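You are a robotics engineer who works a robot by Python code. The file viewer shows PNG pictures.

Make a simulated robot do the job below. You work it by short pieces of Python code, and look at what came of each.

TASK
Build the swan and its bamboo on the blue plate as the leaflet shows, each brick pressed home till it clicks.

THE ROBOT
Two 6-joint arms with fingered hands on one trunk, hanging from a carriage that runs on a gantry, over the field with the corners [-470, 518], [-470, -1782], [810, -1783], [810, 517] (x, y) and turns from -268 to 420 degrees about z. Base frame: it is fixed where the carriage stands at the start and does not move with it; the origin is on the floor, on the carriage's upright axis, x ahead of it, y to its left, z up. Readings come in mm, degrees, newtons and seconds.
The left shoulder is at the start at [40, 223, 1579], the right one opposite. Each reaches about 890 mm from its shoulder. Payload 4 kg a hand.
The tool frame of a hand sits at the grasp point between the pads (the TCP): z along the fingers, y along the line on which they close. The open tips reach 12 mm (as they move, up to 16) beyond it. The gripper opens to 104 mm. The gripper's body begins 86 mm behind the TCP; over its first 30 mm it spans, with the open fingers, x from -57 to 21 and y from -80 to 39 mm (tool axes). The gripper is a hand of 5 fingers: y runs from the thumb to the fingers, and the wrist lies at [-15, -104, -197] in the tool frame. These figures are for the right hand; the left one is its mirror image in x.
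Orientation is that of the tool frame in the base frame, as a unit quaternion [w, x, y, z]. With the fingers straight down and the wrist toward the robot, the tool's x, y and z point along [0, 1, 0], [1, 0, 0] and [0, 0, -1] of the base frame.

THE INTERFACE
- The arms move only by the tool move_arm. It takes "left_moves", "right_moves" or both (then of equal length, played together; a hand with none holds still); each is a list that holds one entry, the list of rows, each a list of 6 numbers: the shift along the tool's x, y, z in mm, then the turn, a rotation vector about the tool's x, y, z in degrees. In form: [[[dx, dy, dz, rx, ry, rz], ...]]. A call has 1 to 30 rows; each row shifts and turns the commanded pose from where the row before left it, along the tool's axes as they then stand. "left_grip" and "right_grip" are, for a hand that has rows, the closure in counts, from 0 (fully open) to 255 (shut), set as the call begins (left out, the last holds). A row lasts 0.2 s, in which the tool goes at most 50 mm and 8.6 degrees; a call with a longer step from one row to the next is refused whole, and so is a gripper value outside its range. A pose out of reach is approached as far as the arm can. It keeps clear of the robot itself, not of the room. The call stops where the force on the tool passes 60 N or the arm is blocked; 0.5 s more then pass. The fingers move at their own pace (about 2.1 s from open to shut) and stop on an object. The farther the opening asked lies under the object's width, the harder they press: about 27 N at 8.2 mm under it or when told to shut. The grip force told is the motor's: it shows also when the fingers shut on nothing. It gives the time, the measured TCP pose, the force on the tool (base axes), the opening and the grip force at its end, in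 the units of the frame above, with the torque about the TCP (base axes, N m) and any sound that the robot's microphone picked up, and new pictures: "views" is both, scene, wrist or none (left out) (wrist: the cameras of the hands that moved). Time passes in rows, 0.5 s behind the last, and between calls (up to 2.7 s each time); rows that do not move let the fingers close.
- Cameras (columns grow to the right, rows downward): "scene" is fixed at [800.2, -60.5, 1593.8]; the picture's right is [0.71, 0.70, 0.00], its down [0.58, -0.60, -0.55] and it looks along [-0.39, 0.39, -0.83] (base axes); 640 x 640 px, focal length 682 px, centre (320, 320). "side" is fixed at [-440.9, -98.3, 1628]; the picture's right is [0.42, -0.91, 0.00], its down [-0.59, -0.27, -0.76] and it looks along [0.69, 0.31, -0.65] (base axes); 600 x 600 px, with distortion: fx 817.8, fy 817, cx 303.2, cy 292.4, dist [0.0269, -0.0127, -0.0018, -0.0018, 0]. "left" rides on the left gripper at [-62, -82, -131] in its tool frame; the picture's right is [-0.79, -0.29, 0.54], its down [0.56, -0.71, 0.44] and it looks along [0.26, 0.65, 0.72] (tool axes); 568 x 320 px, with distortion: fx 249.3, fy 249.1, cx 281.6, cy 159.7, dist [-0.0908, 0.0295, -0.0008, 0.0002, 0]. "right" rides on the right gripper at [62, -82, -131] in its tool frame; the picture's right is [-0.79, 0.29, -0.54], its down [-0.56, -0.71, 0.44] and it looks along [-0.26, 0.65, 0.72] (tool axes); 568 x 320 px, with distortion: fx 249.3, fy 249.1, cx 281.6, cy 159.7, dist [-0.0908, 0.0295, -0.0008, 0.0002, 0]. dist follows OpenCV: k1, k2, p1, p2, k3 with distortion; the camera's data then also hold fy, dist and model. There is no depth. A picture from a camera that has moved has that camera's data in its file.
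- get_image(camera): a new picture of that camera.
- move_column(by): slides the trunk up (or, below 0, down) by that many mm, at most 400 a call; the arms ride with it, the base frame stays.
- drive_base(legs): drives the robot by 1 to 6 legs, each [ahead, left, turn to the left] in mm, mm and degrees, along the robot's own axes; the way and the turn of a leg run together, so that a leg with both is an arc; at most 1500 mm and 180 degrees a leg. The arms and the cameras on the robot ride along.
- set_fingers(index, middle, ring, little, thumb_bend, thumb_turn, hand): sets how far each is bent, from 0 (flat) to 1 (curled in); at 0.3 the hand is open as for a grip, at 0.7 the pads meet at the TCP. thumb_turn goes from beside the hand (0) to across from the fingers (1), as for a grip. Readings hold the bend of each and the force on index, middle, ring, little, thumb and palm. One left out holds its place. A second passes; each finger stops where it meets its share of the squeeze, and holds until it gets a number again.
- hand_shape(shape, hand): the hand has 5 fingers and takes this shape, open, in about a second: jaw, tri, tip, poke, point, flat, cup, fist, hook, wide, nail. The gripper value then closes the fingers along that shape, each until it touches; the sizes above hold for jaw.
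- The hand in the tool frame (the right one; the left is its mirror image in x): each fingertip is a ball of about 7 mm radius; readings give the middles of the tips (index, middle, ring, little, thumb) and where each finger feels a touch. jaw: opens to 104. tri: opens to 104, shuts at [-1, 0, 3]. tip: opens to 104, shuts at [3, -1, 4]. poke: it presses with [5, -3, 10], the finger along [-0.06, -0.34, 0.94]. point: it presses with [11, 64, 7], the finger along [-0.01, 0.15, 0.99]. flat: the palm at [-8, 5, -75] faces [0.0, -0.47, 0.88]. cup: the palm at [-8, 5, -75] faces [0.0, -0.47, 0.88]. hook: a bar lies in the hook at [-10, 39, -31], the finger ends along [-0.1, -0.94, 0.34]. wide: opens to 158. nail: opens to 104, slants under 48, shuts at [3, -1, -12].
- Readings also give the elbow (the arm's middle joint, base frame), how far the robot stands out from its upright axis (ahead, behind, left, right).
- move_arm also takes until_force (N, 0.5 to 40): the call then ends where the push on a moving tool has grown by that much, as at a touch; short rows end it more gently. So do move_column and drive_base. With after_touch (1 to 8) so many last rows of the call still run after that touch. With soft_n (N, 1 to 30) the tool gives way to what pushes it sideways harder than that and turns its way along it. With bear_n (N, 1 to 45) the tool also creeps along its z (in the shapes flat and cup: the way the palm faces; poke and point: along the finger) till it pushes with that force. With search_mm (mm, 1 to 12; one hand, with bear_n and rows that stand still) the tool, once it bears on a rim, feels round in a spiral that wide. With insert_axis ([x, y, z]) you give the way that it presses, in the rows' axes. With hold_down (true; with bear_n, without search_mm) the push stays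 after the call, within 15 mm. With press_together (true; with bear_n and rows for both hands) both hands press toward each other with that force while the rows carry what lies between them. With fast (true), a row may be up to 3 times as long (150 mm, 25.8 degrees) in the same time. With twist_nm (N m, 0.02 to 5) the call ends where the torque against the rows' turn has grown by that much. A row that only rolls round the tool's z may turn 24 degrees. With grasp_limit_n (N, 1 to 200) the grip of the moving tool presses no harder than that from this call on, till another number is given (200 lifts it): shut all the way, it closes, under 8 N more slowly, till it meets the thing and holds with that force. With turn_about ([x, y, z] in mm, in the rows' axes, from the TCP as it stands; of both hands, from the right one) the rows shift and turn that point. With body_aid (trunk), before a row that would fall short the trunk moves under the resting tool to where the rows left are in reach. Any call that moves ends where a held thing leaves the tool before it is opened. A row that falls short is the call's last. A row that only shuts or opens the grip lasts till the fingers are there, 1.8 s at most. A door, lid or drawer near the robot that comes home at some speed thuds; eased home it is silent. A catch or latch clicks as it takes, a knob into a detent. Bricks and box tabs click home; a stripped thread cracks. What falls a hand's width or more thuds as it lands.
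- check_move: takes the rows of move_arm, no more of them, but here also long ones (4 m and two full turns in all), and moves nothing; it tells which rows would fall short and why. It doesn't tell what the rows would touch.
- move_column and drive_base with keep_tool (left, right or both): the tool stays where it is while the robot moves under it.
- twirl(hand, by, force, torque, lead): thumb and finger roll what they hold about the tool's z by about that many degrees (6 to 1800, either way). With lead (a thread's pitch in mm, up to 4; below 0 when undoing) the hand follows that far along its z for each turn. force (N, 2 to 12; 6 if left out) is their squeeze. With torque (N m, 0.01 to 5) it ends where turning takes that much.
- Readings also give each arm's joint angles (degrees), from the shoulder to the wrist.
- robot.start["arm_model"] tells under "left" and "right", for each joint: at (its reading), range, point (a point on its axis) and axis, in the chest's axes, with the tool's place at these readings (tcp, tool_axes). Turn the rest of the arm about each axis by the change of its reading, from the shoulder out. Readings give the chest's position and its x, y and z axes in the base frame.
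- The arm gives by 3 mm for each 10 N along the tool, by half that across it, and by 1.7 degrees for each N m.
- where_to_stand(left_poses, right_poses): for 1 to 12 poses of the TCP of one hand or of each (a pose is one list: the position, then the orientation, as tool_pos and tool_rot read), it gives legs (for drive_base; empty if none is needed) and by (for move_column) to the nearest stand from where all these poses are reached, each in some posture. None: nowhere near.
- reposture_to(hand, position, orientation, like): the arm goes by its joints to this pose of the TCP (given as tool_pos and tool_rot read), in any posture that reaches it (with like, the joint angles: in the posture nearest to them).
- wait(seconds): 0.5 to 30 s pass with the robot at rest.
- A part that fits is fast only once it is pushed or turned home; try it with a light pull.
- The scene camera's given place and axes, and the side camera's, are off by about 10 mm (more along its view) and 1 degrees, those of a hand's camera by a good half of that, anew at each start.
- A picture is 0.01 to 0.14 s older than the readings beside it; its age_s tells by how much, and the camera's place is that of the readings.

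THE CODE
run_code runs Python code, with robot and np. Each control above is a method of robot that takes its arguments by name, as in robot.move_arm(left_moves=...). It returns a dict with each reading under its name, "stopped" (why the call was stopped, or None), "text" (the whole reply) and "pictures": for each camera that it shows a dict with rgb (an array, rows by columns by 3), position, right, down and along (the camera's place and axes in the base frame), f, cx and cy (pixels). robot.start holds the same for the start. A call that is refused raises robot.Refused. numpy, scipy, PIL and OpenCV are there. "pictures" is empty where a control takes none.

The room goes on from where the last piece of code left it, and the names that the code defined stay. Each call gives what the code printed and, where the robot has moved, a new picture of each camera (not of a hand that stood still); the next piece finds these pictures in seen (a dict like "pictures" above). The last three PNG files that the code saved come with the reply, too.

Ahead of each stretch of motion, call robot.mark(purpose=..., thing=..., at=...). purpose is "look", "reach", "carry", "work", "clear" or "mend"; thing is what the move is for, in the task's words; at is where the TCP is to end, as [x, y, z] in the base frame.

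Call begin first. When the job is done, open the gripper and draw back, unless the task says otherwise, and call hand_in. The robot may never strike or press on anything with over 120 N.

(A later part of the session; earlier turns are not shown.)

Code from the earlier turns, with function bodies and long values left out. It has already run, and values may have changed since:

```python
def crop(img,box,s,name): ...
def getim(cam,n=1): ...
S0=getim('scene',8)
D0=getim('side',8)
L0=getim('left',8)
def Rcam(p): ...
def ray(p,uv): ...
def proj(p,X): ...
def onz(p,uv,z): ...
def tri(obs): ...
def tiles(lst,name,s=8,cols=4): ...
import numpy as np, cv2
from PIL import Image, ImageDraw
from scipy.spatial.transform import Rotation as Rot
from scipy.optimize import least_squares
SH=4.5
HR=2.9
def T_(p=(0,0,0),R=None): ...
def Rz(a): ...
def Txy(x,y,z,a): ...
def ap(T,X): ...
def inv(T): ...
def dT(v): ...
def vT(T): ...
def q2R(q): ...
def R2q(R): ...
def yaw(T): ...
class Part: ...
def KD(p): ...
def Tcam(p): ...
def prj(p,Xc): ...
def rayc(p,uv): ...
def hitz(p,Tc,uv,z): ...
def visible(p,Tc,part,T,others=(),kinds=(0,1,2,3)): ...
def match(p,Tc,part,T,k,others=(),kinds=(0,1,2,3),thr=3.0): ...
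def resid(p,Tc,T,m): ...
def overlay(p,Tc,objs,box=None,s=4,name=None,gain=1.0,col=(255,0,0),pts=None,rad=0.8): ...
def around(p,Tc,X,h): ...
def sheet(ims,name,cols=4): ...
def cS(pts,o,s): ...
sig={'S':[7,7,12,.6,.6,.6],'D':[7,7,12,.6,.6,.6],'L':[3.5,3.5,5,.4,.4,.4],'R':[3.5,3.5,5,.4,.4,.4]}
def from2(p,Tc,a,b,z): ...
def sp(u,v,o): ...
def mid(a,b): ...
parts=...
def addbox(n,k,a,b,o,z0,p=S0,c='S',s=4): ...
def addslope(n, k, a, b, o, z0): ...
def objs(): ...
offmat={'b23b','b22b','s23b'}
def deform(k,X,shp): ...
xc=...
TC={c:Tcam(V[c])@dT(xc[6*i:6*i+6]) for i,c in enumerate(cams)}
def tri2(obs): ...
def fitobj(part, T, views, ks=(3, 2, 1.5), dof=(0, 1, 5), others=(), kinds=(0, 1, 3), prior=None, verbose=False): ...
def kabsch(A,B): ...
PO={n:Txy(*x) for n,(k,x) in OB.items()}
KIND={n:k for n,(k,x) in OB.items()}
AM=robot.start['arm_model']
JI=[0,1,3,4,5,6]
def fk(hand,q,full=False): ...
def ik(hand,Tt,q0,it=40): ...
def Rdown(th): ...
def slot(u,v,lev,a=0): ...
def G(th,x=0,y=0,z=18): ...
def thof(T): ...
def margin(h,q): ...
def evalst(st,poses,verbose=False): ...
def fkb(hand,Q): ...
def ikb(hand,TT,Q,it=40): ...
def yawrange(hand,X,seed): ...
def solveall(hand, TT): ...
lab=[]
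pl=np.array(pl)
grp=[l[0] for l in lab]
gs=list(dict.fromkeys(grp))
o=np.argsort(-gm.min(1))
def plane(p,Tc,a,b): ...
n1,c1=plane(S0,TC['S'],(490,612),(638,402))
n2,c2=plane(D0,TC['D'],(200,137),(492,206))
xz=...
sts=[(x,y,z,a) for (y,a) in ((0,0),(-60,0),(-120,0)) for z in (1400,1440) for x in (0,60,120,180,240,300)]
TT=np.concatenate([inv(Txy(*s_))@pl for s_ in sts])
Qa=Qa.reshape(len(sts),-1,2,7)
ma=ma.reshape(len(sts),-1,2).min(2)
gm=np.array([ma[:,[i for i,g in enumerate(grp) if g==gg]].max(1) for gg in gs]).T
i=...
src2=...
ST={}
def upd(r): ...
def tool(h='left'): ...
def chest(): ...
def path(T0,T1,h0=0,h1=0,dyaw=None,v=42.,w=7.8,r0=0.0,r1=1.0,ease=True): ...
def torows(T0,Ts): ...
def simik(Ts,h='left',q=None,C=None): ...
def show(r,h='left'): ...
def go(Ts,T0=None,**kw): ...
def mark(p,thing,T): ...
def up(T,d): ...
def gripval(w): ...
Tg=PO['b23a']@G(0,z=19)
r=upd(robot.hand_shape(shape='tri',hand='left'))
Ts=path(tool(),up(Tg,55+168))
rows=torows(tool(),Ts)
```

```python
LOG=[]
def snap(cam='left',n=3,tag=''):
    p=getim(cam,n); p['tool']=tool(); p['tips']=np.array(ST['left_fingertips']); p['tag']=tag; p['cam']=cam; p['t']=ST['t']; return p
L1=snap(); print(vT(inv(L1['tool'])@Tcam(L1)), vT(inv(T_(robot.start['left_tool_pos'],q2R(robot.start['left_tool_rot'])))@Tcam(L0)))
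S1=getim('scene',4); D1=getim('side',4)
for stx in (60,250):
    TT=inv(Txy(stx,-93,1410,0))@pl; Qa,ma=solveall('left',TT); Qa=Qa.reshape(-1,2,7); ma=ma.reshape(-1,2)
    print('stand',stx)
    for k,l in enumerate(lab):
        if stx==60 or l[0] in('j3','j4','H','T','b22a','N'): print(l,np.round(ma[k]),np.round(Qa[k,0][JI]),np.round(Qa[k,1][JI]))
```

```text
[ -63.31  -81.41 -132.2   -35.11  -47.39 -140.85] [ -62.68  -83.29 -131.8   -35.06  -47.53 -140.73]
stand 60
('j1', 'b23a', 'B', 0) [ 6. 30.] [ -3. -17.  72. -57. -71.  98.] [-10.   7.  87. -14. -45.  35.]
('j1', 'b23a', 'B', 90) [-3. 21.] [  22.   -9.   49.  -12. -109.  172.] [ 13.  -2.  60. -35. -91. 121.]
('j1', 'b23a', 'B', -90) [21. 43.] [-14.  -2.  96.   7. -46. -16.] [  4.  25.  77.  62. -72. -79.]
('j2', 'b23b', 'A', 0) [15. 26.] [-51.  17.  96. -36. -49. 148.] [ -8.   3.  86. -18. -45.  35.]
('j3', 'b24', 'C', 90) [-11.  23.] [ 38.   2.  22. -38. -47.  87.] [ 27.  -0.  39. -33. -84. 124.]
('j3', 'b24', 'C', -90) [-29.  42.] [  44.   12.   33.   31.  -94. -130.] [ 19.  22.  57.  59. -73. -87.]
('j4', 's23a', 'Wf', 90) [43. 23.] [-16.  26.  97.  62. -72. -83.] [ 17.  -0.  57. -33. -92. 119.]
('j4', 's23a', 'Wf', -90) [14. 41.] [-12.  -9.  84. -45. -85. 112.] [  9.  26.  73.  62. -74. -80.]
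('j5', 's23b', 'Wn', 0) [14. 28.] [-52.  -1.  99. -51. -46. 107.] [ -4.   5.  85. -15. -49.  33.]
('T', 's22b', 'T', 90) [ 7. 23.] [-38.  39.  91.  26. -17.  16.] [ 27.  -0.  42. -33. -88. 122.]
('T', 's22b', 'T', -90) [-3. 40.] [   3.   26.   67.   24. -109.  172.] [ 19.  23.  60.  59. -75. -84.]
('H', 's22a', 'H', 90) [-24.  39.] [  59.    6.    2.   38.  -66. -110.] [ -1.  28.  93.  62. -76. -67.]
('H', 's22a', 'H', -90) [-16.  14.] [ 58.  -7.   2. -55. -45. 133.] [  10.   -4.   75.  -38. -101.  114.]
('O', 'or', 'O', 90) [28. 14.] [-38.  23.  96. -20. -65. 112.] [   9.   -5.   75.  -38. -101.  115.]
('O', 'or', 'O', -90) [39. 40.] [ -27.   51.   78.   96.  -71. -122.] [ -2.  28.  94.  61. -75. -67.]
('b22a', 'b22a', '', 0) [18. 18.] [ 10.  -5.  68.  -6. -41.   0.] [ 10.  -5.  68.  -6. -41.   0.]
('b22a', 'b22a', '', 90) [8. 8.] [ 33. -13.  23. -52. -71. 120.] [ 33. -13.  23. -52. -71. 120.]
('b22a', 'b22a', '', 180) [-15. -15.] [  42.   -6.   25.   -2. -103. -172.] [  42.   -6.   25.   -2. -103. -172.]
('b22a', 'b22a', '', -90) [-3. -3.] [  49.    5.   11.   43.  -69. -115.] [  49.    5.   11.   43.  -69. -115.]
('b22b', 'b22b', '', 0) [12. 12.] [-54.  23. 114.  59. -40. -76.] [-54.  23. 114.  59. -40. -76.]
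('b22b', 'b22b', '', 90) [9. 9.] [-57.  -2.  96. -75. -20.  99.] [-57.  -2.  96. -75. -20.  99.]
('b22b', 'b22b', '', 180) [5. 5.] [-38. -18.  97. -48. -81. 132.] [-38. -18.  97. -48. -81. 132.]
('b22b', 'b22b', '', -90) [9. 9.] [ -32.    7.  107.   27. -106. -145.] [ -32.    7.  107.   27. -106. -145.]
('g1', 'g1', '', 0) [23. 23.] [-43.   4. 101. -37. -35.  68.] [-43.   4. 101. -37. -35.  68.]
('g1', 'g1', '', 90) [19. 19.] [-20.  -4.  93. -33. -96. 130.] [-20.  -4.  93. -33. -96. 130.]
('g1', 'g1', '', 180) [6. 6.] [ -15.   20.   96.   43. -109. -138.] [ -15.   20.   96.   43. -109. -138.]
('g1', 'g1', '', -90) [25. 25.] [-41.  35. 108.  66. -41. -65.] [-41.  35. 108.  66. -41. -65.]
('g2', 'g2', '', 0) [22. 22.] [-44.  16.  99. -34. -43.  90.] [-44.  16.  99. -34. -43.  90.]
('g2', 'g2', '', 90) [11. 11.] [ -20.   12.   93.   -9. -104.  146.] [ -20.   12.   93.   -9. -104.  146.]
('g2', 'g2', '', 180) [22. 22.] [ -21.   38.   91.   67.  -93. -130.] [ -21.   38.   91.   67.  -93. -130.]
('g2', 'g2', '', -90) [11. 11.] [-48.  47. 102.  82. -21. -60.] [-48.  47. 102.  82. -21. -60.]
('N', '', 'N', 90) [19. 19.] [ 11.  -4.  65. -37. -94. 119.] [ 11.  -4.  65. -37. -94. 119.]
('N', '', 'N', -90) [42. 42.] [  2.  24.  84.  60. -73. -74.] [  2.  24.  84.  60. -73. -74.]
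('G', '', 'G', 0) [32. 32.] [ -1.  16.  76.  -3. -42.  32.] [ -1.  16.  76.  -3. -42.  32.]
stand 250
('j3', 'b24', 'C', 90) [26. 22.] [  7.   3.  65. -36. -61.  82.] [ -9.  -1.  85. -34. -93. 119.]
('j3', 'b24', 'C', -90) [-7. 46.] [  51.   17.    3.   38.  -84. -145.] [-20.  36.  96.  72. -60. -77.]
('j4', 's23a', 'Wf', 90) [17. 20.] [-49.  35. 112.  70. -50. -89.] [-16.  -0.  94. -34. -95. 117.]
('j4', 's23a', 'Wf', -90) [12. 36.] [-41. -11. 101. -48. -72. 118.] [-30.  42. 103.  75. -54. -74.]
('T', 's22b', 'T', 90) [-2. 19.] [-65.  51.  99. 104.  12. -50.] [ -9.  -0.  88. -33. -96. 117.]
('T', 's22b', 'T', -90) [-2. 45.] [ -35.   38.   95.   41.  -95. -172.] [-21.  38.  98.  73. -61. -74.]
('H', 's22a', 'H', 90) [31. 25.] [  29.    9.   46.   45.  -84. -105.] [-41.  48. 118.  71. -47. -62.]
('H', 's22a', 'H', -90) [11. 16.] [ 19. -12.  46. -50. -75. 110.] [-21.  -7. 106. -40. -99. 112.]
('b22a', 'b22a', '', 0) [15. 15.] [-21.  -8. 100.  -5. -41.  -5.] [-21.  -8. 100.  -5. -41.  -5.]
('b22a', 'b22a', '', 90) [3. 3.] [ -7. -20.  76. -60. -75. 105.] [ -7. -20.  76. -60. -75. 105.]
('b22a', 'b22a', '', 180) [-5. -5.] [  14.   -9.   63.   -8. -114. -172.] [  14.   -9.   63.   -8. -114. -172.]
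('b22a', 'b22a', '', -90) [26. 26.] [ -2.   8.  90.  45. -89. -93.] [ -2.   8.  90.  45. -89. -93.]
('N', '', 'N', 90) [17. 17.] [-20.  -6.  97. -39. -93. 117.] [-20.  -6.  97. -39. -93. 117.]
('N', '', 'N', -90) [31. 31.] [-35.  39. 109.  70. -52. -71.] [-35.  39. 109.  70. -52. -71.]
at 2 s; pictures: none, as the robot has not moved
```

```python
def chk(Ts,T0=None):
    rows=torows(tool() if T0 is None else T0,Ts); t=robot.check_move(left_moves=[rows])['text'].split('\n')[0]; print('  rows',len(rows),t); simik(Ts); return 'short' not in t or 'no row' in t
Tg=PO['b23a']@G(-90,z=19)
mark('reach','first white 2x3 brick',up(Tg,45))
Ts=path(tool(),up(Tg,45+168))
if chk(Ts):
    go(Ts,left_grip=gripval(56))
    L2=snap(); LOG+=[L1,L2]
    r=upd(robot.move_column(by=-168)); show(r)
    L3=snap(); LOG.append(L3)
    print(ST['left_fingertips'],ST['chest position'])
    for p in (L2,L3): print(vT(inv(p['tool'])@Tcam(p)))
```

```text
rows 7 every row is in reach
  ik: end [-15.  -3. 105.   6. -54. -15.] err 0.0 step 6 margin 20 q6min 35
t 5.0 stop:None pos [ 445.7  142.5 1002.3] th -11.20 z-axis [  0.    0.  -57.3] F [-0.2, 0.2, 0.3] M [0.02, -0.02, 0.01] w 55.3 gf 0.0 ff [0.0, 0.0, 0.0, 0.0, 0.0, 0.0]
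   extra {"left joints allow a turn about the tool's z of": [120.0, -20.0]}
t 7.5 stop:None pos [446.2 143.3 836. ] th -11.20 z-axis [  0.    0.  -57.3] F [0.3, -0.2, -0.2] M [-0.02, -0.03, -0.02] w 55.3 gf 0.0 ff [0.1, 0.0, 0.0, 0.0, 0.0, 0.0]
[[-8.8, 34.7, 3.3], [10.2, 35.2, 4.0], [26.1, -6.6, -55.2], [41.5, -10.4, -62.1], [0.0, -34.6, 2.8]] [59.5, -92.4, 1410.5]
[ -62.24  -83.2  -131.2   -35.16  -47.49 -140.89]
[ -62.3   -81.96 -129.9   -35.16  -47.54 -140.85]
at 8 s; pictures: scene, right, left, side
```

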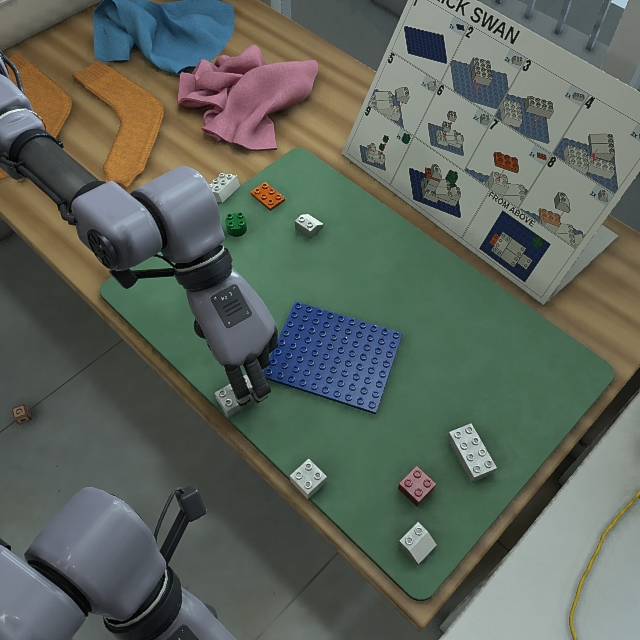

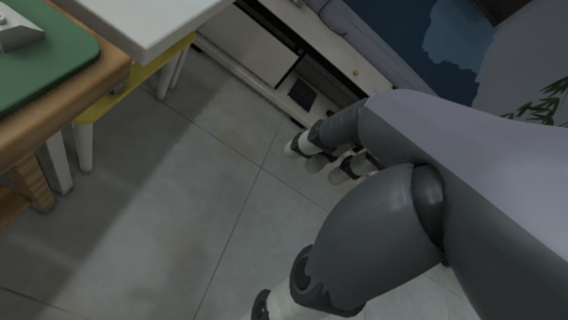

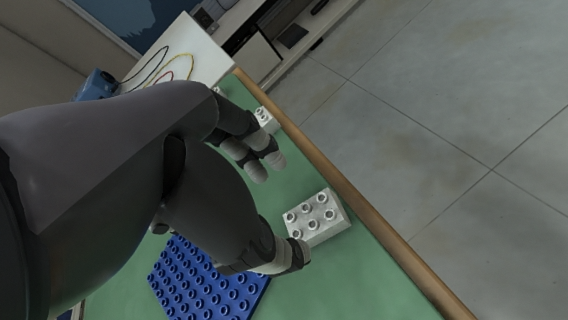

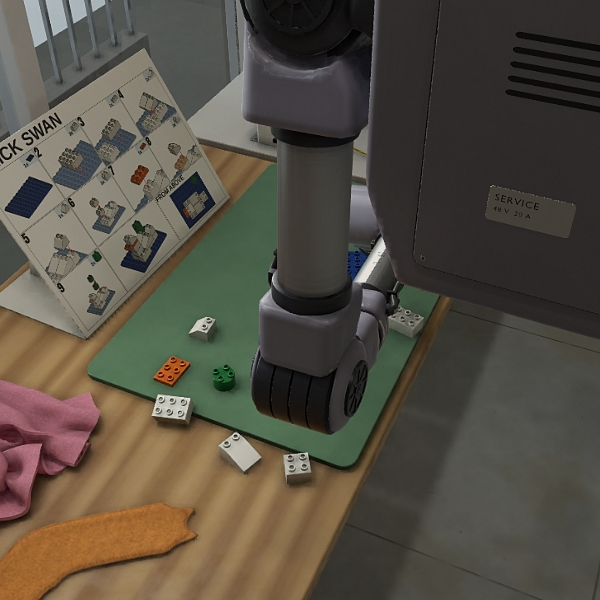

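```python
dL=dT(xc[12:18])
def allobjs(ex=()): return [(parts[KIND[n]],PO[n]) for n in PO if n not in ex]
ims=[]
for p,nm in ((L2,'a.png'),(L3,'b.png')):
    Tc=Tcam(p)@dL
    im=overlay(p,Tc,allobjs(),(100,0,480,320),4,None,pts=ap(p['tool'],p['tips'][[0,1,4]]))
    d=ImageDraw.Draw(im)
    for X in ap(inv(Tc)@p['tool'],p['tips'][[0,1,4]]):
        u,v=(prj(p,X)[0]+0.5-[100,0])*4; rr=7*249/np.linalg.norm(X)*4; d.ellipse([u-rr,v-rr,u+rr,v+rr],outline=(255,255,0))
    im.save(nm)
```

```text
at 8 s; pictures: a.png, b.png
```

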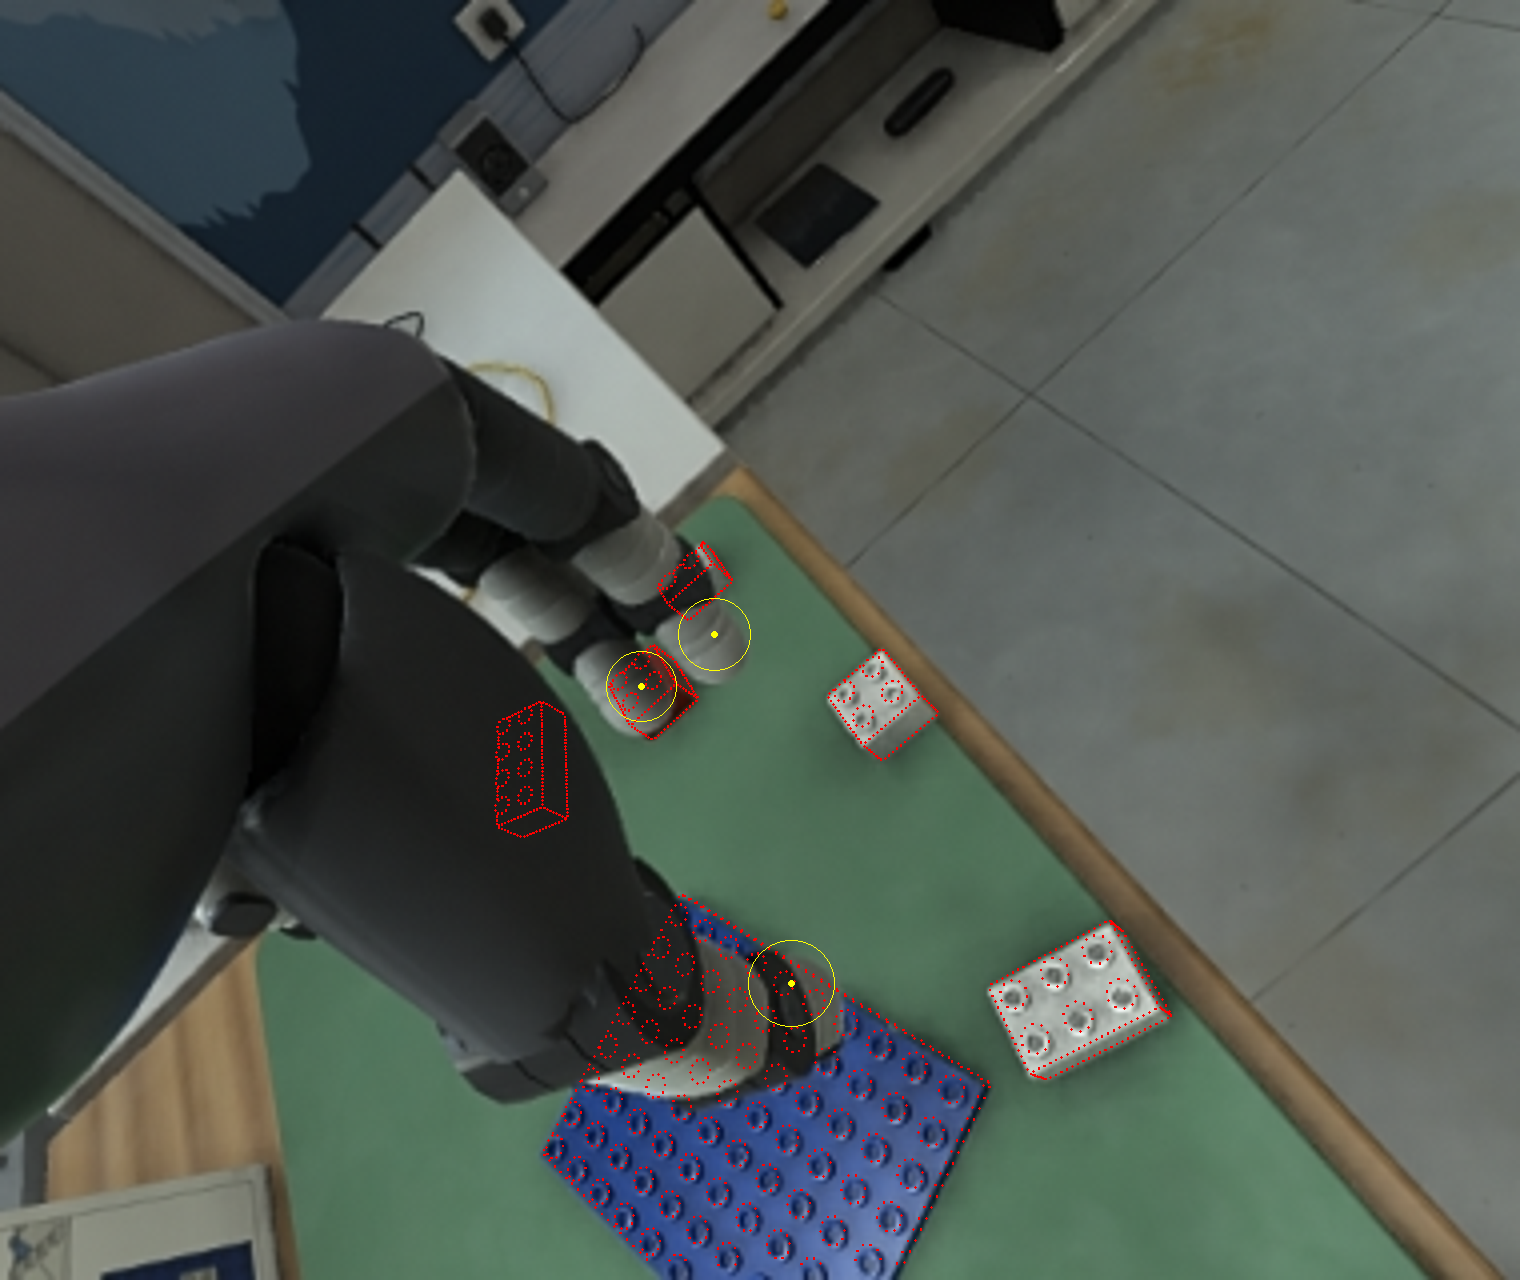

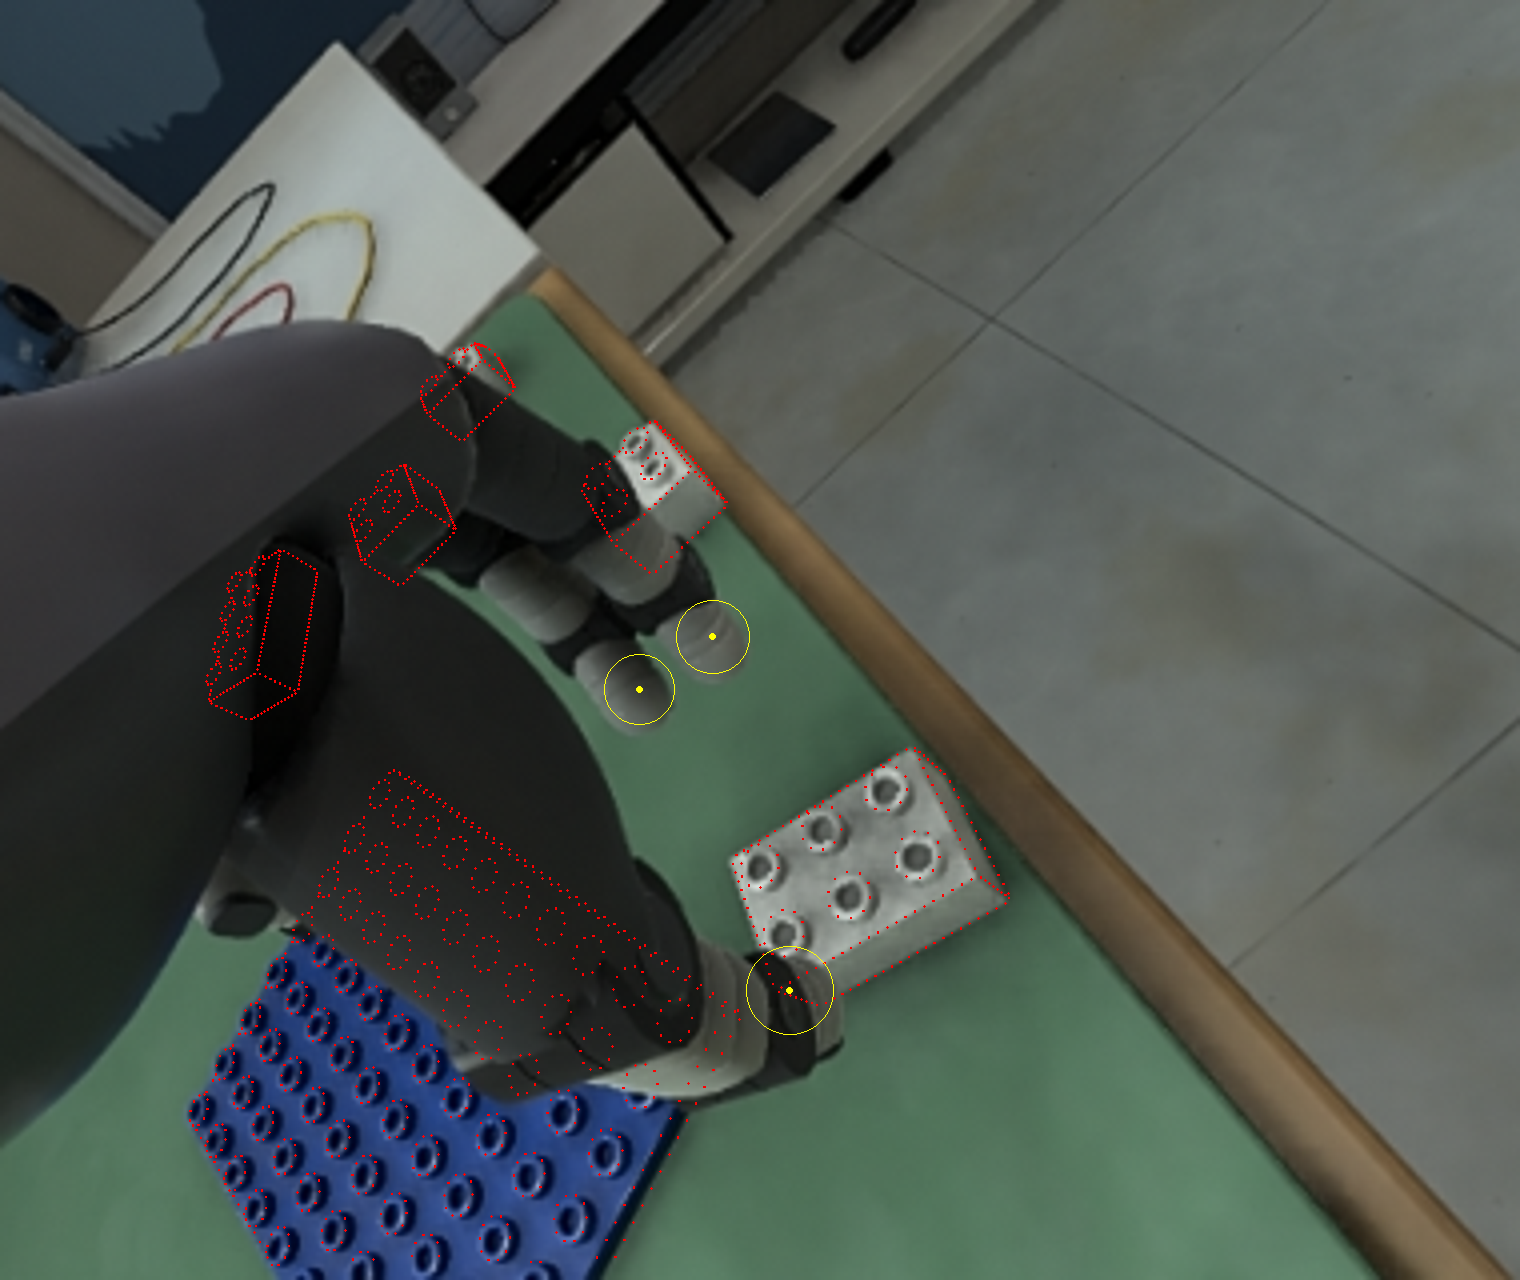

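```python
def meanT(Ts): return T_(np.mean([T[:3,3] for T in Ts],0),Rot.from_matrix([T[:3,:3] for T in Ts]).mean().as_matrix())
L0['tool']=T_(robot.start['left_tool_pos'],q2R(robot.start['left_tool_rot'])); L0['tips']=np.array(robot.start['left_fingertips'])
MN=meanT([inv(p['tool'])@Tcam(p) for p in (L0,L1,L2,L3)])
HE=MN@dL
def handmask(p,extra=0):
    m=np.zeros((320,568),np.uint8)
    uv=prj(p,ap(inv(HE),p['tips'][[0,1,4]]))
    cv2.fillPoly(m,[np.array([(0,105),(100,95),(185,76),(212,84),(222,110),(215,140),(190,160),(165,225),(130,265),(90,300),(60,320),(0,320)])],1)
    def cap(pts,rs):
        for (a,ra),(b,rb) in zip(zip(pts,rs),zip(pts[1:],rs[1:])):
            for t in np.linspace(0,1,25):
                c=np.array(a)*(1-t)+np.array(b)*t; cv2.circle(m,(int(c[0]*16),int(c[1]*16)),int((ra*(1-t)+rb*t+extra)*16),1,-1,shift=4)
    i,mi,th=uv
    cap([(210,105),(0.5*(i+[279,161])+[-29,-35]),i+[-12,-16],i],[17,15,13,11.5])
    cap([(195,130),mi+[-40,-32],mi+[-14,-13],mi],[17,15,13,11.5])
    b=np.array([300,251.]); d=th-b
    cap([(188,175),np.array([215,197])+0.35*d,np.array([243,240])+0.7*d,np.array([272,256])+0.9*d,th],[34,40,35,23,14])
    return m
for p in (L1,L2,L3): p['mask']=handmask(p)
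L1['mask'][:,:325]=1
S1['mask']=None
mk=np.zeros((600,600),np.uint8); D1['mask']=mk
HV=[L0,L1,L2,L3]
free=[n for n in PO]
def toolest(p): 
    a=Tcam(p)@inv(MN); return T_((a[:3,3]+p['tool'][:3,3])/2,a[:3,:3])
tipobs=np.array([(712,646),(637,698),(799,1003)])/4+[100,0]-0.5
xs_={'he':np.zeros(6),'hv':np.zeros((len(HV),6))}
TS,TD=TC['S'],TC['D']
for it,k in enumerate([3,2,1.5,1.2]):
    views=[(S1,TS),(D1,TD)]+[(p,toolest(p)@dT(xs_['hv'][i])@HE) for i,p in enumerate(HV)]
    M=[]
    for vi,(p,Tc) in enumerate(views):
        for n in free:
            m=match(p,Tc,parts[KIND[n]],PO[n],k,kinds=(0,1,3) if (n!='plate') else ((0,1) if vi<2 else (0,1,2)))
            if m is not None and len(m['X'])>5: M.append((vi,n,m))
    nh=len(HV); o0=18+6*nh
    def unpack(x):
        he=HE@dT(x[12:18]); Tcs=[TS@dT(x[:6]),TD@dT(x[6:12])]+[toolest(p)@dT(x[18+6*i:24+6*i])@he for i,p in enumerate(HV)]
        Pn={}
        for j,n in enumerate(free):
            v=x[o0+2+3*j:o0+5+3*j]; Pn[n]=T_(PO[n][:3,3]+[v[0],v[1],x[o0+(n in offmat)]],Rz(v[2])@PO[n][:3,:3])
        return he,Tcs,Pn
    def f(x):
        he,Tcs,Pn=unpack(x)
        r=[vT(inv(Tcam(S0))@Tcs[0])/sig['S']*.3,vT(inv(Tcam(D0))@Tcs[1])/sig['D']*.3,vT(inv(MN)@he)/sig['L']*.3,(x[18:o0].reshape(-1,6)/[.5,.5,.5,.05,.05,.05]).ravel()*.3]
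        r.append((prj(L3,ap(inv(he),L3['tips'][[0,1,4]]))-tipobs).ravel()*0.3)
        for vi,n,m in M: r.append(resid(views[vi][0],Tcs[vi],Pn[n],m)*0.25)
        return np.concatenate(r)
    x0=np.r_[np.zeros(18),xs_['hv'].ravel(),np.zeros(2+3*len(free))]
    s=least_squares(f,x0,loss='soft_l1',f_scale=0.3,max_nfev=12)
    HE,Tcs,Pn=unpack(s.x); TS,TD=Tcs[:2]; PO.update(Pn); xs_['hv']=s.x[18:o0].reshape(-1,6)
    print(it,np.std(s.fun[50:])*4,vT(inv(MN)@HE),PO['plate'][:3,3],yaw(PO['plate']))
print(xs_['hv']); print('cam-based minus mean',[ (inv(toolest(p))@Tcam(p)@inv(MN))[:3,3] for p in HV]); print(s.fun[18+6*nh:24+6*nh]/.3)
for n in PO: print(n,PO[n][:3,3],round(yaw(PO[n]),1))
def tinted(p):
    q=dict(p); q['rgb']=p['rgb'].copy()
    e=cv2.morphologyEx(p['mask'],cv2.MORPH_GRADIENT,np.ones((2,2),np.uint8))>0; q['rgb'][e]=(0,160,255); return q
overlay(tinted(L3),Tcs[-1],allobjs(),(100,60,420,320),4,'a.png',pts=ap(Tcs[-1]@inv(HE),L3['tips'][[0,1,4]]))
```

```text
0 0.5324768383168198 [-0.45  4.37 -3.4  -0.28  0.   -0.26] [495.3  277.52 766.76] 24.970515658082327
1 0.3935919801075622 [-0.34  4.43 -3.48 -0.26 -0.03 -0.24] [495.23 277.52 766.86] 24.943575157179897
2 0.3036640745065676 [-0.2   4.48 -3.59 -0.24 -0.07 -0.2 ] [495.08 277.57 767.  ] 24.91802047564106
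3 0.26108782946956793 [-0.14  4.53 -3.65 -0.22 -0.08 -0.18] [495.03 277.66 767.18] 24.880365015852362
[[ 0.18 -0.18 -0.68 -0.01  0.   -0.03]
 [-0.    0.45  0.28 -0.02  0.01  0.08]
 [-0.11  0.2  -0.13  0.   -0.01  0.01]
 [-0.06 -0.44  0.32  0.03 -0.01 -0.04]]
cam-based minus mean [array([-0.11, -0.33, -0.27]), array([-0.32,  0.44, -0.42]), array([ 0.24, -0.4 ,  0.04]), array([0.19, 0.28, 0.66])]
[ 0.59 -0.35  0.64 -0.05 -1.23  0.57]
plate [495.03 277.66 767.18] 24.9
b23a [449.98 142.42 767.18] 78.6
b23b [159.16 373.47 764.02] 101.9
b24 [717.42 295.11 767.18] -22.9
red [696.55 214.01 767.18] -1.2
b22a [595.71 128.3  767.18] -0.8
b22b [141.6  179.14 757.35] -57.3
or [219.09 414.28 767.18] -2.1
g1 [254.   251.48 767.18] 37.8
g2 [232.14 335.68 767.18] 54.3
s23a [350.73 222.48 767.18] -166.2
s23b [132.7  257.69 757.26] 71.2
s22a [741.54 162.66 767.18] 177.5
s22b [310.67 416.31 767.18] -85.3
at 8 s; pictures: a.png
```

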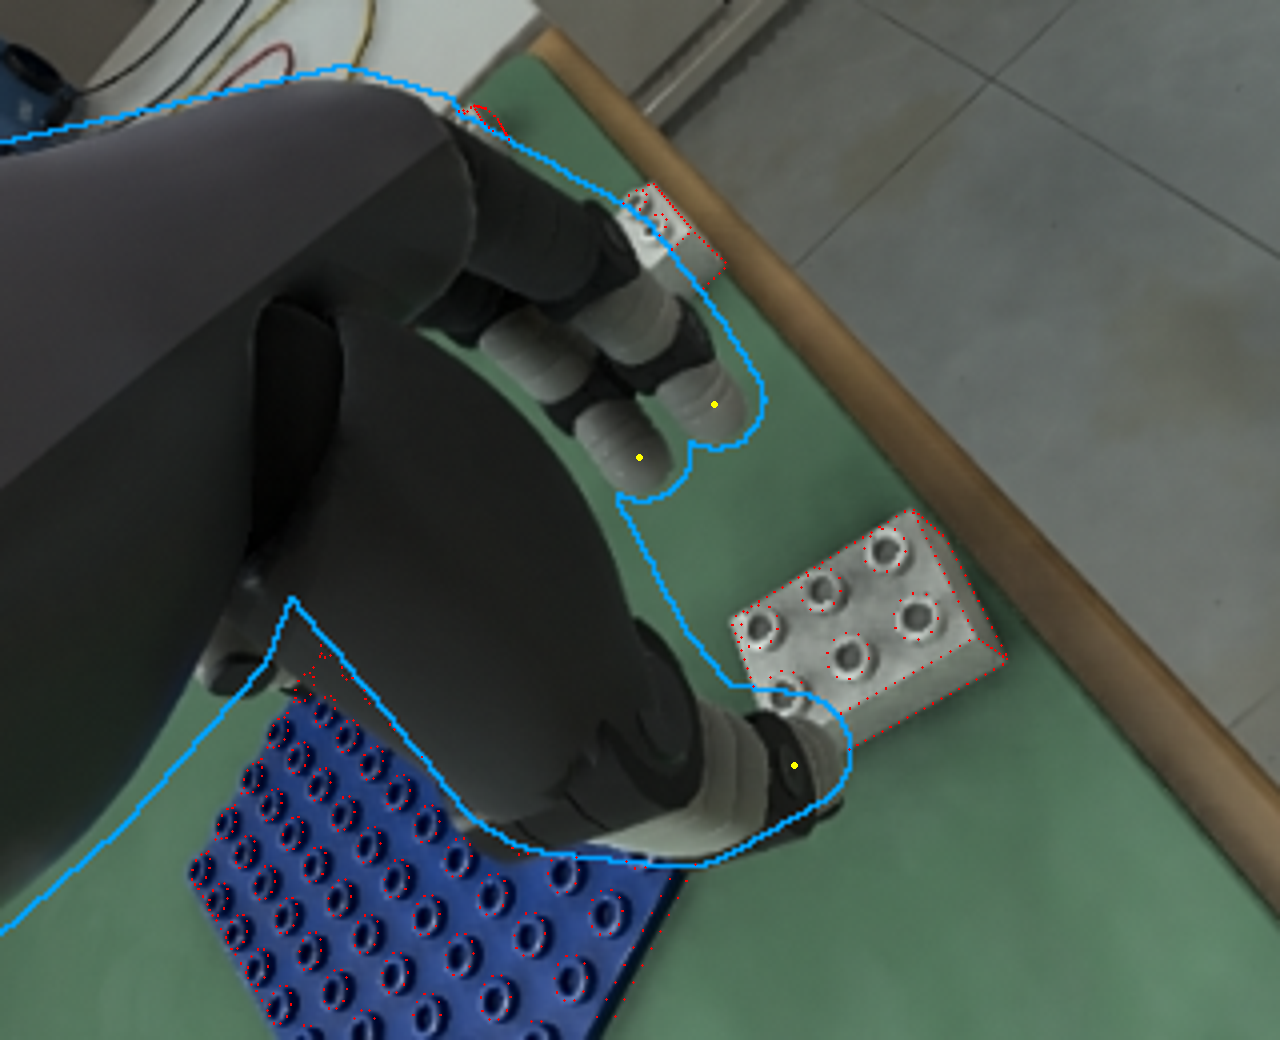

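```python
def cost(part,T,views,k=1.2,kinds=(0,1,2,3),others=()):
    out=[]
    for p,Tc in views:
        m=match(p,Tc,part,T,k,others,kinds)
        out.append([(int(kk),int((m['K']==kk).sum()),round(float(np.sqrt(np.mean(m['off'][m['K']==kk]**2))),2)) for kk in np.unique(m['K'])])
    return out
vws=[(L3,Tcs[5]),(L2,Tcs[4]),(L1,Tcs[3]),(S1,TS),(D1,TD)]
for th in (3.2,4.0,4.8,5.6,6.4):
    pp=Part(10,8,th,step=3,holes=True)
    T=fitobj(pp,PO['plate'],vws,ks=(2,1.5,1.2),dof=(0,1,2,5),kinds=(0,1,3))
    print(th,T[:3,3],T[2,3]+th,cost(pp,T,vws[:2]+vws[3:4],1.5,(0,1,3)))
im=overlay(L3,Tcs[5],[(parts['plate'],PO['plate'])],(140,230,290,320),10,'a.png',gain=1.6,rad=1.5)
im=overlay(L3,Tcs[5],[(parts['b23'],PO['b23a'])],(270,180,370,260),12,'b.png',rad=1.5)
```

```text
3.2 [495.03 277.59 767.85] 771.0549812663398 [[(0, 23, 1.0), (1, 13, 0.32), (3, 382, 0.84)], [(0, 73, 0.89), (1, 43, 0.5), (3, 430, 0.66)], [(0, 189, 0.66), (1, 93, 0.22), (3, 799, 0.67)]]
4.0 [494.97 277.58 768.85] 772.847869950278 [[(0, 34, 0.91), (1, 13, 0.57), (3, 394, 0.75)], [(0, 72, 0.57), (1, 43, 0.74), (3, 428, 0.72)], [(0, 189, 0.37), (1, 93, 0.65), (3, 794, 0.66)]]
4.8 [495.06 277.62 768.7 ] 773.5036504129316 [[(0, 34, 0.85), (1, 13, 0.6), (3, 397, 0.76)], [(0, 72, 0.44), (1, 43, 0.83), (3, 425, 0.68)], [(0, 188, 0.35), (1, 93, 0.58), (3, 793, 0.62)]]
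5.6 [495.09 277.65 768.17] 773.7723558779834 [[(0, 34, 0.8), (1, 13, 0.43), (3, 397, 0.75)], [(0, 72, 0.41), (1, 43, 0.63), (3, 424, 0.68)], [(0, 188, 0.36), (1, 93, 0.27), (3, 790, 0.59)]]
6.4 [495.12 277.68 767.57] 773.972952840712 [[(0, 34, 0.77), (1, 13, 0.47), (3, 397, 0.73)], [(0, 72, 0.38), (1, 43, 0.55), (3, 426, 0.66)], [(0, 188, 0.38), (1, 93, 0.18), (3, 791, 0.59)]]
at 8 s; pictures: a.png, b.png
```

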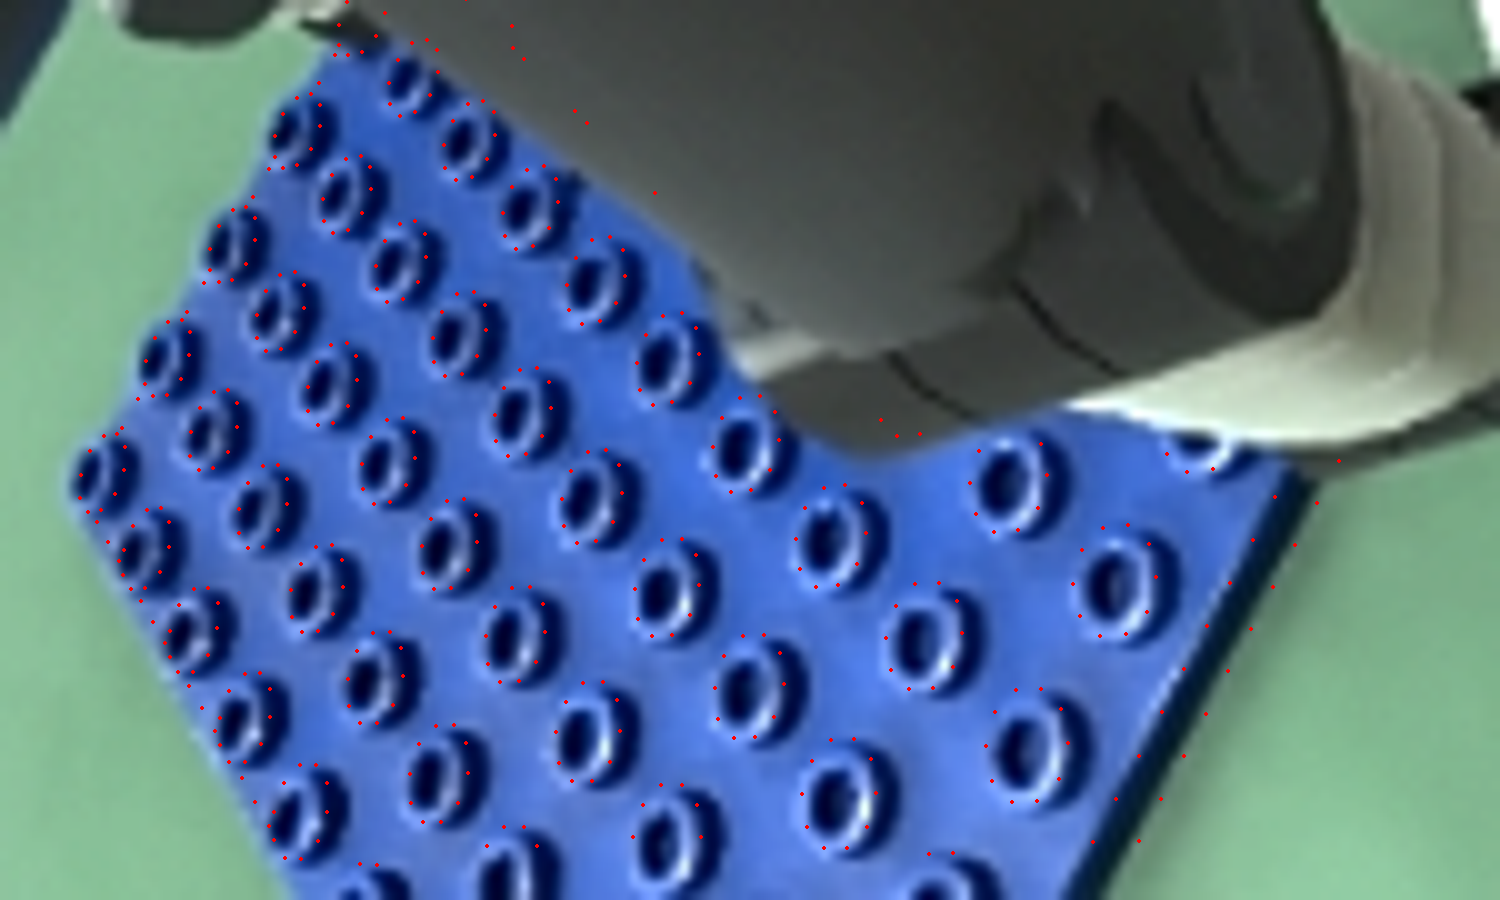

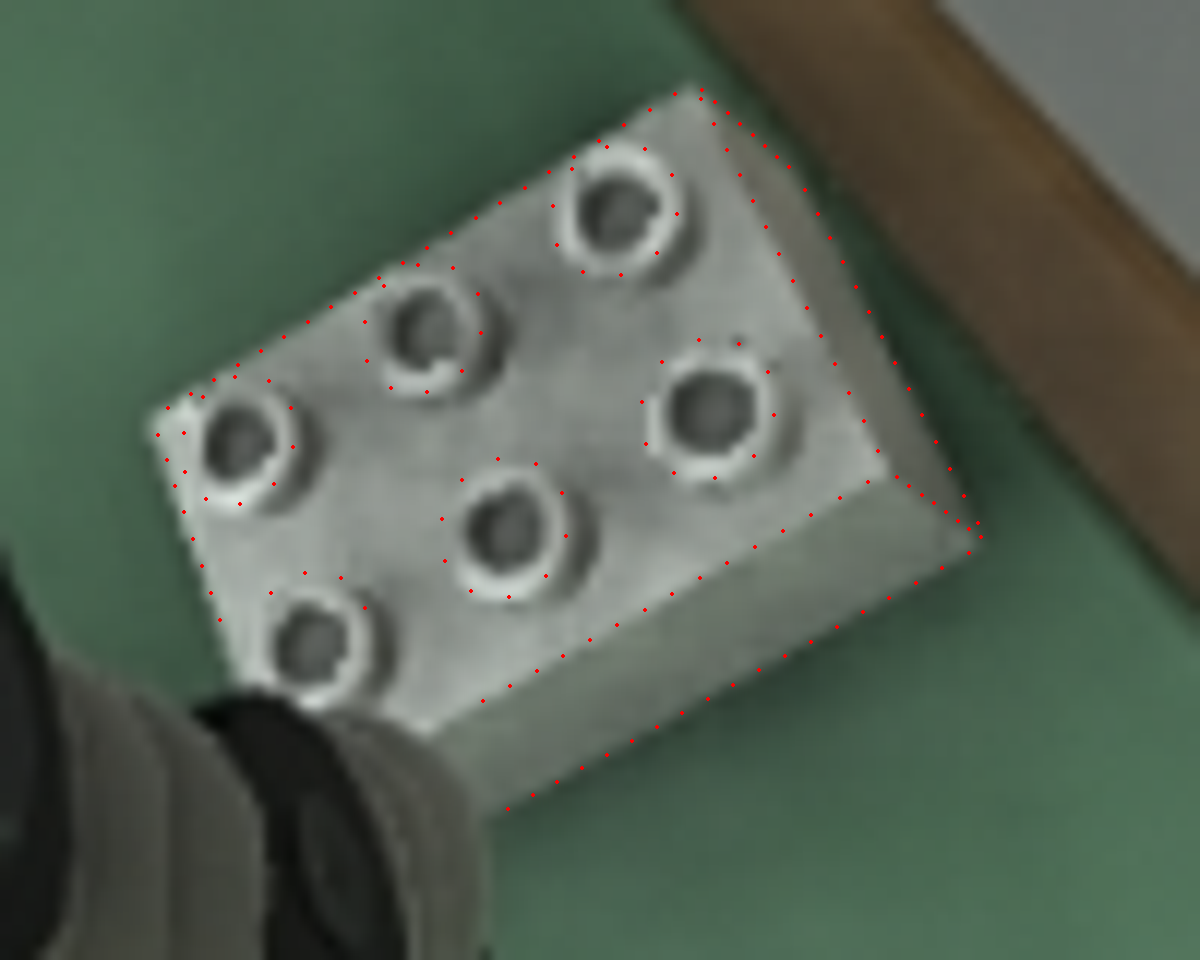

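```python
def shapefit(part,T,views,kinds=(0,1,3),ks=(2,1.5,1.2,1.2)):
    import copy
    base=part.P.copy(); part=copy.copy(part); sh=np.zeros(4); dv=np.zeros((len(views),3)); Tq=T.copy()
    ctr=part.studs[np.argmin(np.linalg.norm(base[:,None,:2]-part.studs[None,:,:2],axis=2),1)]
    def df(sh):
        X=base.copy(); st=part.K>=2; ho=part.K==3; bd=~st
        X[st,2]+=sh[0]; X[ho,:2]+=(base[ho,:2]-ctr[ho,:2])/HR*sh[1]
        X[bd,0]*=1+sh[2]/part.a; X[bd,1]*=1+sh[2]/part.b; X[bd,2]-=sh[3]*(1-base[bd,2]/part.h); return X
    for k in ks:
        part.P=df(sh); Ms=[]
        for i,(p,Tc) in enumerate(views):
            m=match(p,Tc,part,T_(dv[i])@Tq,k,(),kinds); m['i']=np.argmin(np.linalg.norm(m['X'][:,None]-part.P[None],axis=2),1); Ms.append(m)
        def f(x):
            X=df(x[:4]); r=[x[5:]/2.]
            for i,((p,Tc),m) in enumerate(zip(views,Ms)):
                m2=dict(m); m2['X']=X[m['i']]; r.append(resid(p,Tc,T_(x[5+3*i:8+3*i])@Tq@T_(R=Rz(x[4])),m2))
            return np.concatenate(r)
        s=least_squares(f,np.r_[sh,0,dv.ravel()],loss='soft_l1',f_scale=0.3); sh=s.x[:4]; Tq=Tq@T_(R=Rz(s.x[4])); dv=s.x[5:].reshape(-1,3)
    print('SH %.2f HR %.2f grow %.2f H %.2f'%(SH+sh[0],HR+sh[1],sh[2],part.h+sh[3]),dv.ravel(),np.std(s.fun))
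shapefit(parts['b23'],PO['b23a'],vws[:1]); shapefit(parts['b23'],PO['b23a'],vws)
pp=Part(10,8,6.4,step=3); shapefit(pp,PO['plate'],vws[:2]); shapefit(pp,PO['plate'],vws)
shapefit(parts['b24'],PO['b24'],vws[2:]); shapefit(parts['or'],PO['or'],vws[3:]+[(L0,Tcs[2])])
```

```text
SH 4.25 HR 2.80 grow 0.09 H 18.34 [-0.29  0.06  0.37] 0.14162880503187122
SH 4.62 HR 2.61 grow 0.00 H 18.19 [-0.69 -0.1   1.02 -0.05  0.02 -0.1   0.17 -0.19 -0.16 -0.04 -0.   -0.02 -0.03 -0.05  0.03] 0.21548682227054433
SH 4.85 HR 2.51 grow -0.18 H 5.96 [-1.34 -0.77  2.14 -0.4  -0.26  2.11] 0.2316800662749669
SH 5.48 HR 2.43 grow -0.03 H 6.02 [-0.93 -0.26  1.11 -0.13  0.31  1.02 -0.4   0.29  1.86  0.53 -0.44  1.23 -1.73 -0.7   1.1 ] 0.1862346293271336
Traceback (most recent call last):
  File "code22", line 23, in <module>
    shapefit(parts['b24'],PO['b24'],vws[2:]); shapefit(parts['or'],PO['or'],vws[3:]+[(L0,Tcs[2])])
    ~~~~~~~~^^^^^^^^^^^^^^^^^^^^^^^^^^^^^^^^
  File "code22", line 13, in shapefit
    m=match(p,Tc,part,T_(dv[i])@Tq,k,(),kinds); m['i']=np.argmin(np.linalg.norm(m['X'][:,None]-part.P[None],axis=2),1); Ms.append(m)
                                                                                ~^^^^^
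TypeError: 'NoneType' object is not subscriptable
at 8 s; pictures: none, as the robot has not moved
```

```python
HR=2.7
parts={'plate':Part(10,8,6.4,step=3),'b23':Part(3,2),'b24':Part(4,2),'b22':Part(2,2),'s23':Part(3,2,kind='slope',lip=6.4),'s22':Part(2,2,kind='slope',lip=6.4),'or':Part(3,2,6.4),'rd':Part(2,2,kind='round')}
for n in PO: PO[n][2,3]+=0.4
ZM=PO['plate'][2,3]
def look(n=2):
    p=snap('left',n); p['mask']=handmask(p); p['Tt']=toolest(p); p['Tc']=p['Tt']@HE; LOG.append(p); return p
Z6=[[0]*6]
Tg=PO['b23a']@G(-90,z=17.3)
mark('reach','first white 2x3 brick',Tg)
go(path(toolest(L3),Tg,v=25),T0=toolest(L3))
r=upd(robot.move_arm(left_moves=[Z6],left_grip=255)); show(r); print(r['text'])
L4=look()
overlay(tinted(L4),L4['Tc'],allobjs(),(180,120,380,290),6,'a.png')
```

```text
t 8.8 stop:None pos [446.5 141.5 782.4] th -11.61 z-axis [  0.02   0.16 -57.3 ] F [-0.4, 0.2, -0.2] M [-0.04, 0.0, 0.03] w 55.9 gf 0.1 ff [0.0, 0.0, 0.0, 0.0, 0.0, 0.0]
   extra {"left joints allow a turn about the tool's z of": [160.0, -30.0]}
t 10.5 stop:None pos [446.3 141.3 782.4] th -11.61 z-axis [  0.02   0.16 -57.3 ] F [-0.4, -0.1, 0.3] M [0.0, -0.03, -0.02] w 27.4 gf 27.7 ff [4.8, 4.7, 0.0, 0.0, 9.3, 0.1]
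   extra {'left_mean force': [-0.08, -0.03, 0.05], 'left_touch': [[-7.9, 13.3, 4.5], [8.1, 12.0, 3.3], None, None, [1.2, -19.9, 3.0]], 'right_mean force': [0.11, 0.0, 0.14], "left joints allow a turn about the tool's z of": [160.0, -30.0]}
t: 10.5
left_tool_pos: [446.3, 141.3, 782.4]
left_tool_rot: [-0.001, 0.775, 0.632, 0.001]
left_wrist_force: [-0.4, -0.1, 0.3]
left_mean force: [-0.08, -0.03, 0.05]
left_wrist_torque: [0.0, -0.03, -0.02]
left_width: 27.4
left_grip_force: 27.7
left_shape: tri
left_bend: [0.62, 0.63, 0.96, 0.97, 0.57, 1.0]
left_finger forces: [4.8, 4.7, 0.0, 0.0, 9.3, 0.1]
left_fingertips: [[-6.7, 18.5, 4.3], [9.8, 17.0, 2.3], [26.1, -6.6, -55.2], [41.9, -11.1, -62.7], [0.9, -25.2, 2.7]]
left_touch: [[-7.9, 13.3, 4.5], [8.1, 12.0, 3.3], -, -, [1.2, -19.9, 3.0]]
left_joint angles: [-13.5, -2.3, 0.0, 94.6, 7.7, -45.0, -16.4]
left_elbow: [47.6, 116.5, 1069.0]
right_tool_pos: [682.0, -78.3, 843.5]
right_tool_rot: [0.001, 0.707, 0.707, 0.0]
right_wrist_force: [0.5, 0.2, -0.1]
right_mean force: [0.11, 0.0, 0.14]
right_wrist_torque: [-0.03, 0.02, -0.01]
right_width: 103.8
right_grip_force: 0.1
right_shape: jaw
right_bend: [0.3, 0.3, 0.3, 0.3, 0.3, 0.98]
right_finger forces: [0.0, 0.0, 0.0, 0.1, 0.0, 0.1]
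right_fingertips: [[10.6, 57.6, 3.2], [-9.7, 59.7, 4.4], [-30.9, 58.9, 0.3], [-54.8, 54.3, -18.1], [0.0, -59.3, 2.5]]
right_joint angles: [33.6, -16.1, 0.0, 41.6, 154.9, 40.8, -161.5]
right_elbow: [310.5, -220.4, 1154.8]
left joints allow a turn about the tool's z of: [160.0, -30.0]
trunk travel left (down, up): [-584.0, 216.0]
robot x, y, heading: [61.2, -93.4, -0.4]
stands out: [698.0, 94.0, 313.0, 292.0]
chest position: [59.3, -92.5, 1410.5]
chest axes: [[1.0, -0.0018, -0.0001], [0.0018, 1.0, 0.0], [0.0001, 0.0, 1.0]]
at 10 s; pictures: scene, left, side, a.png
```

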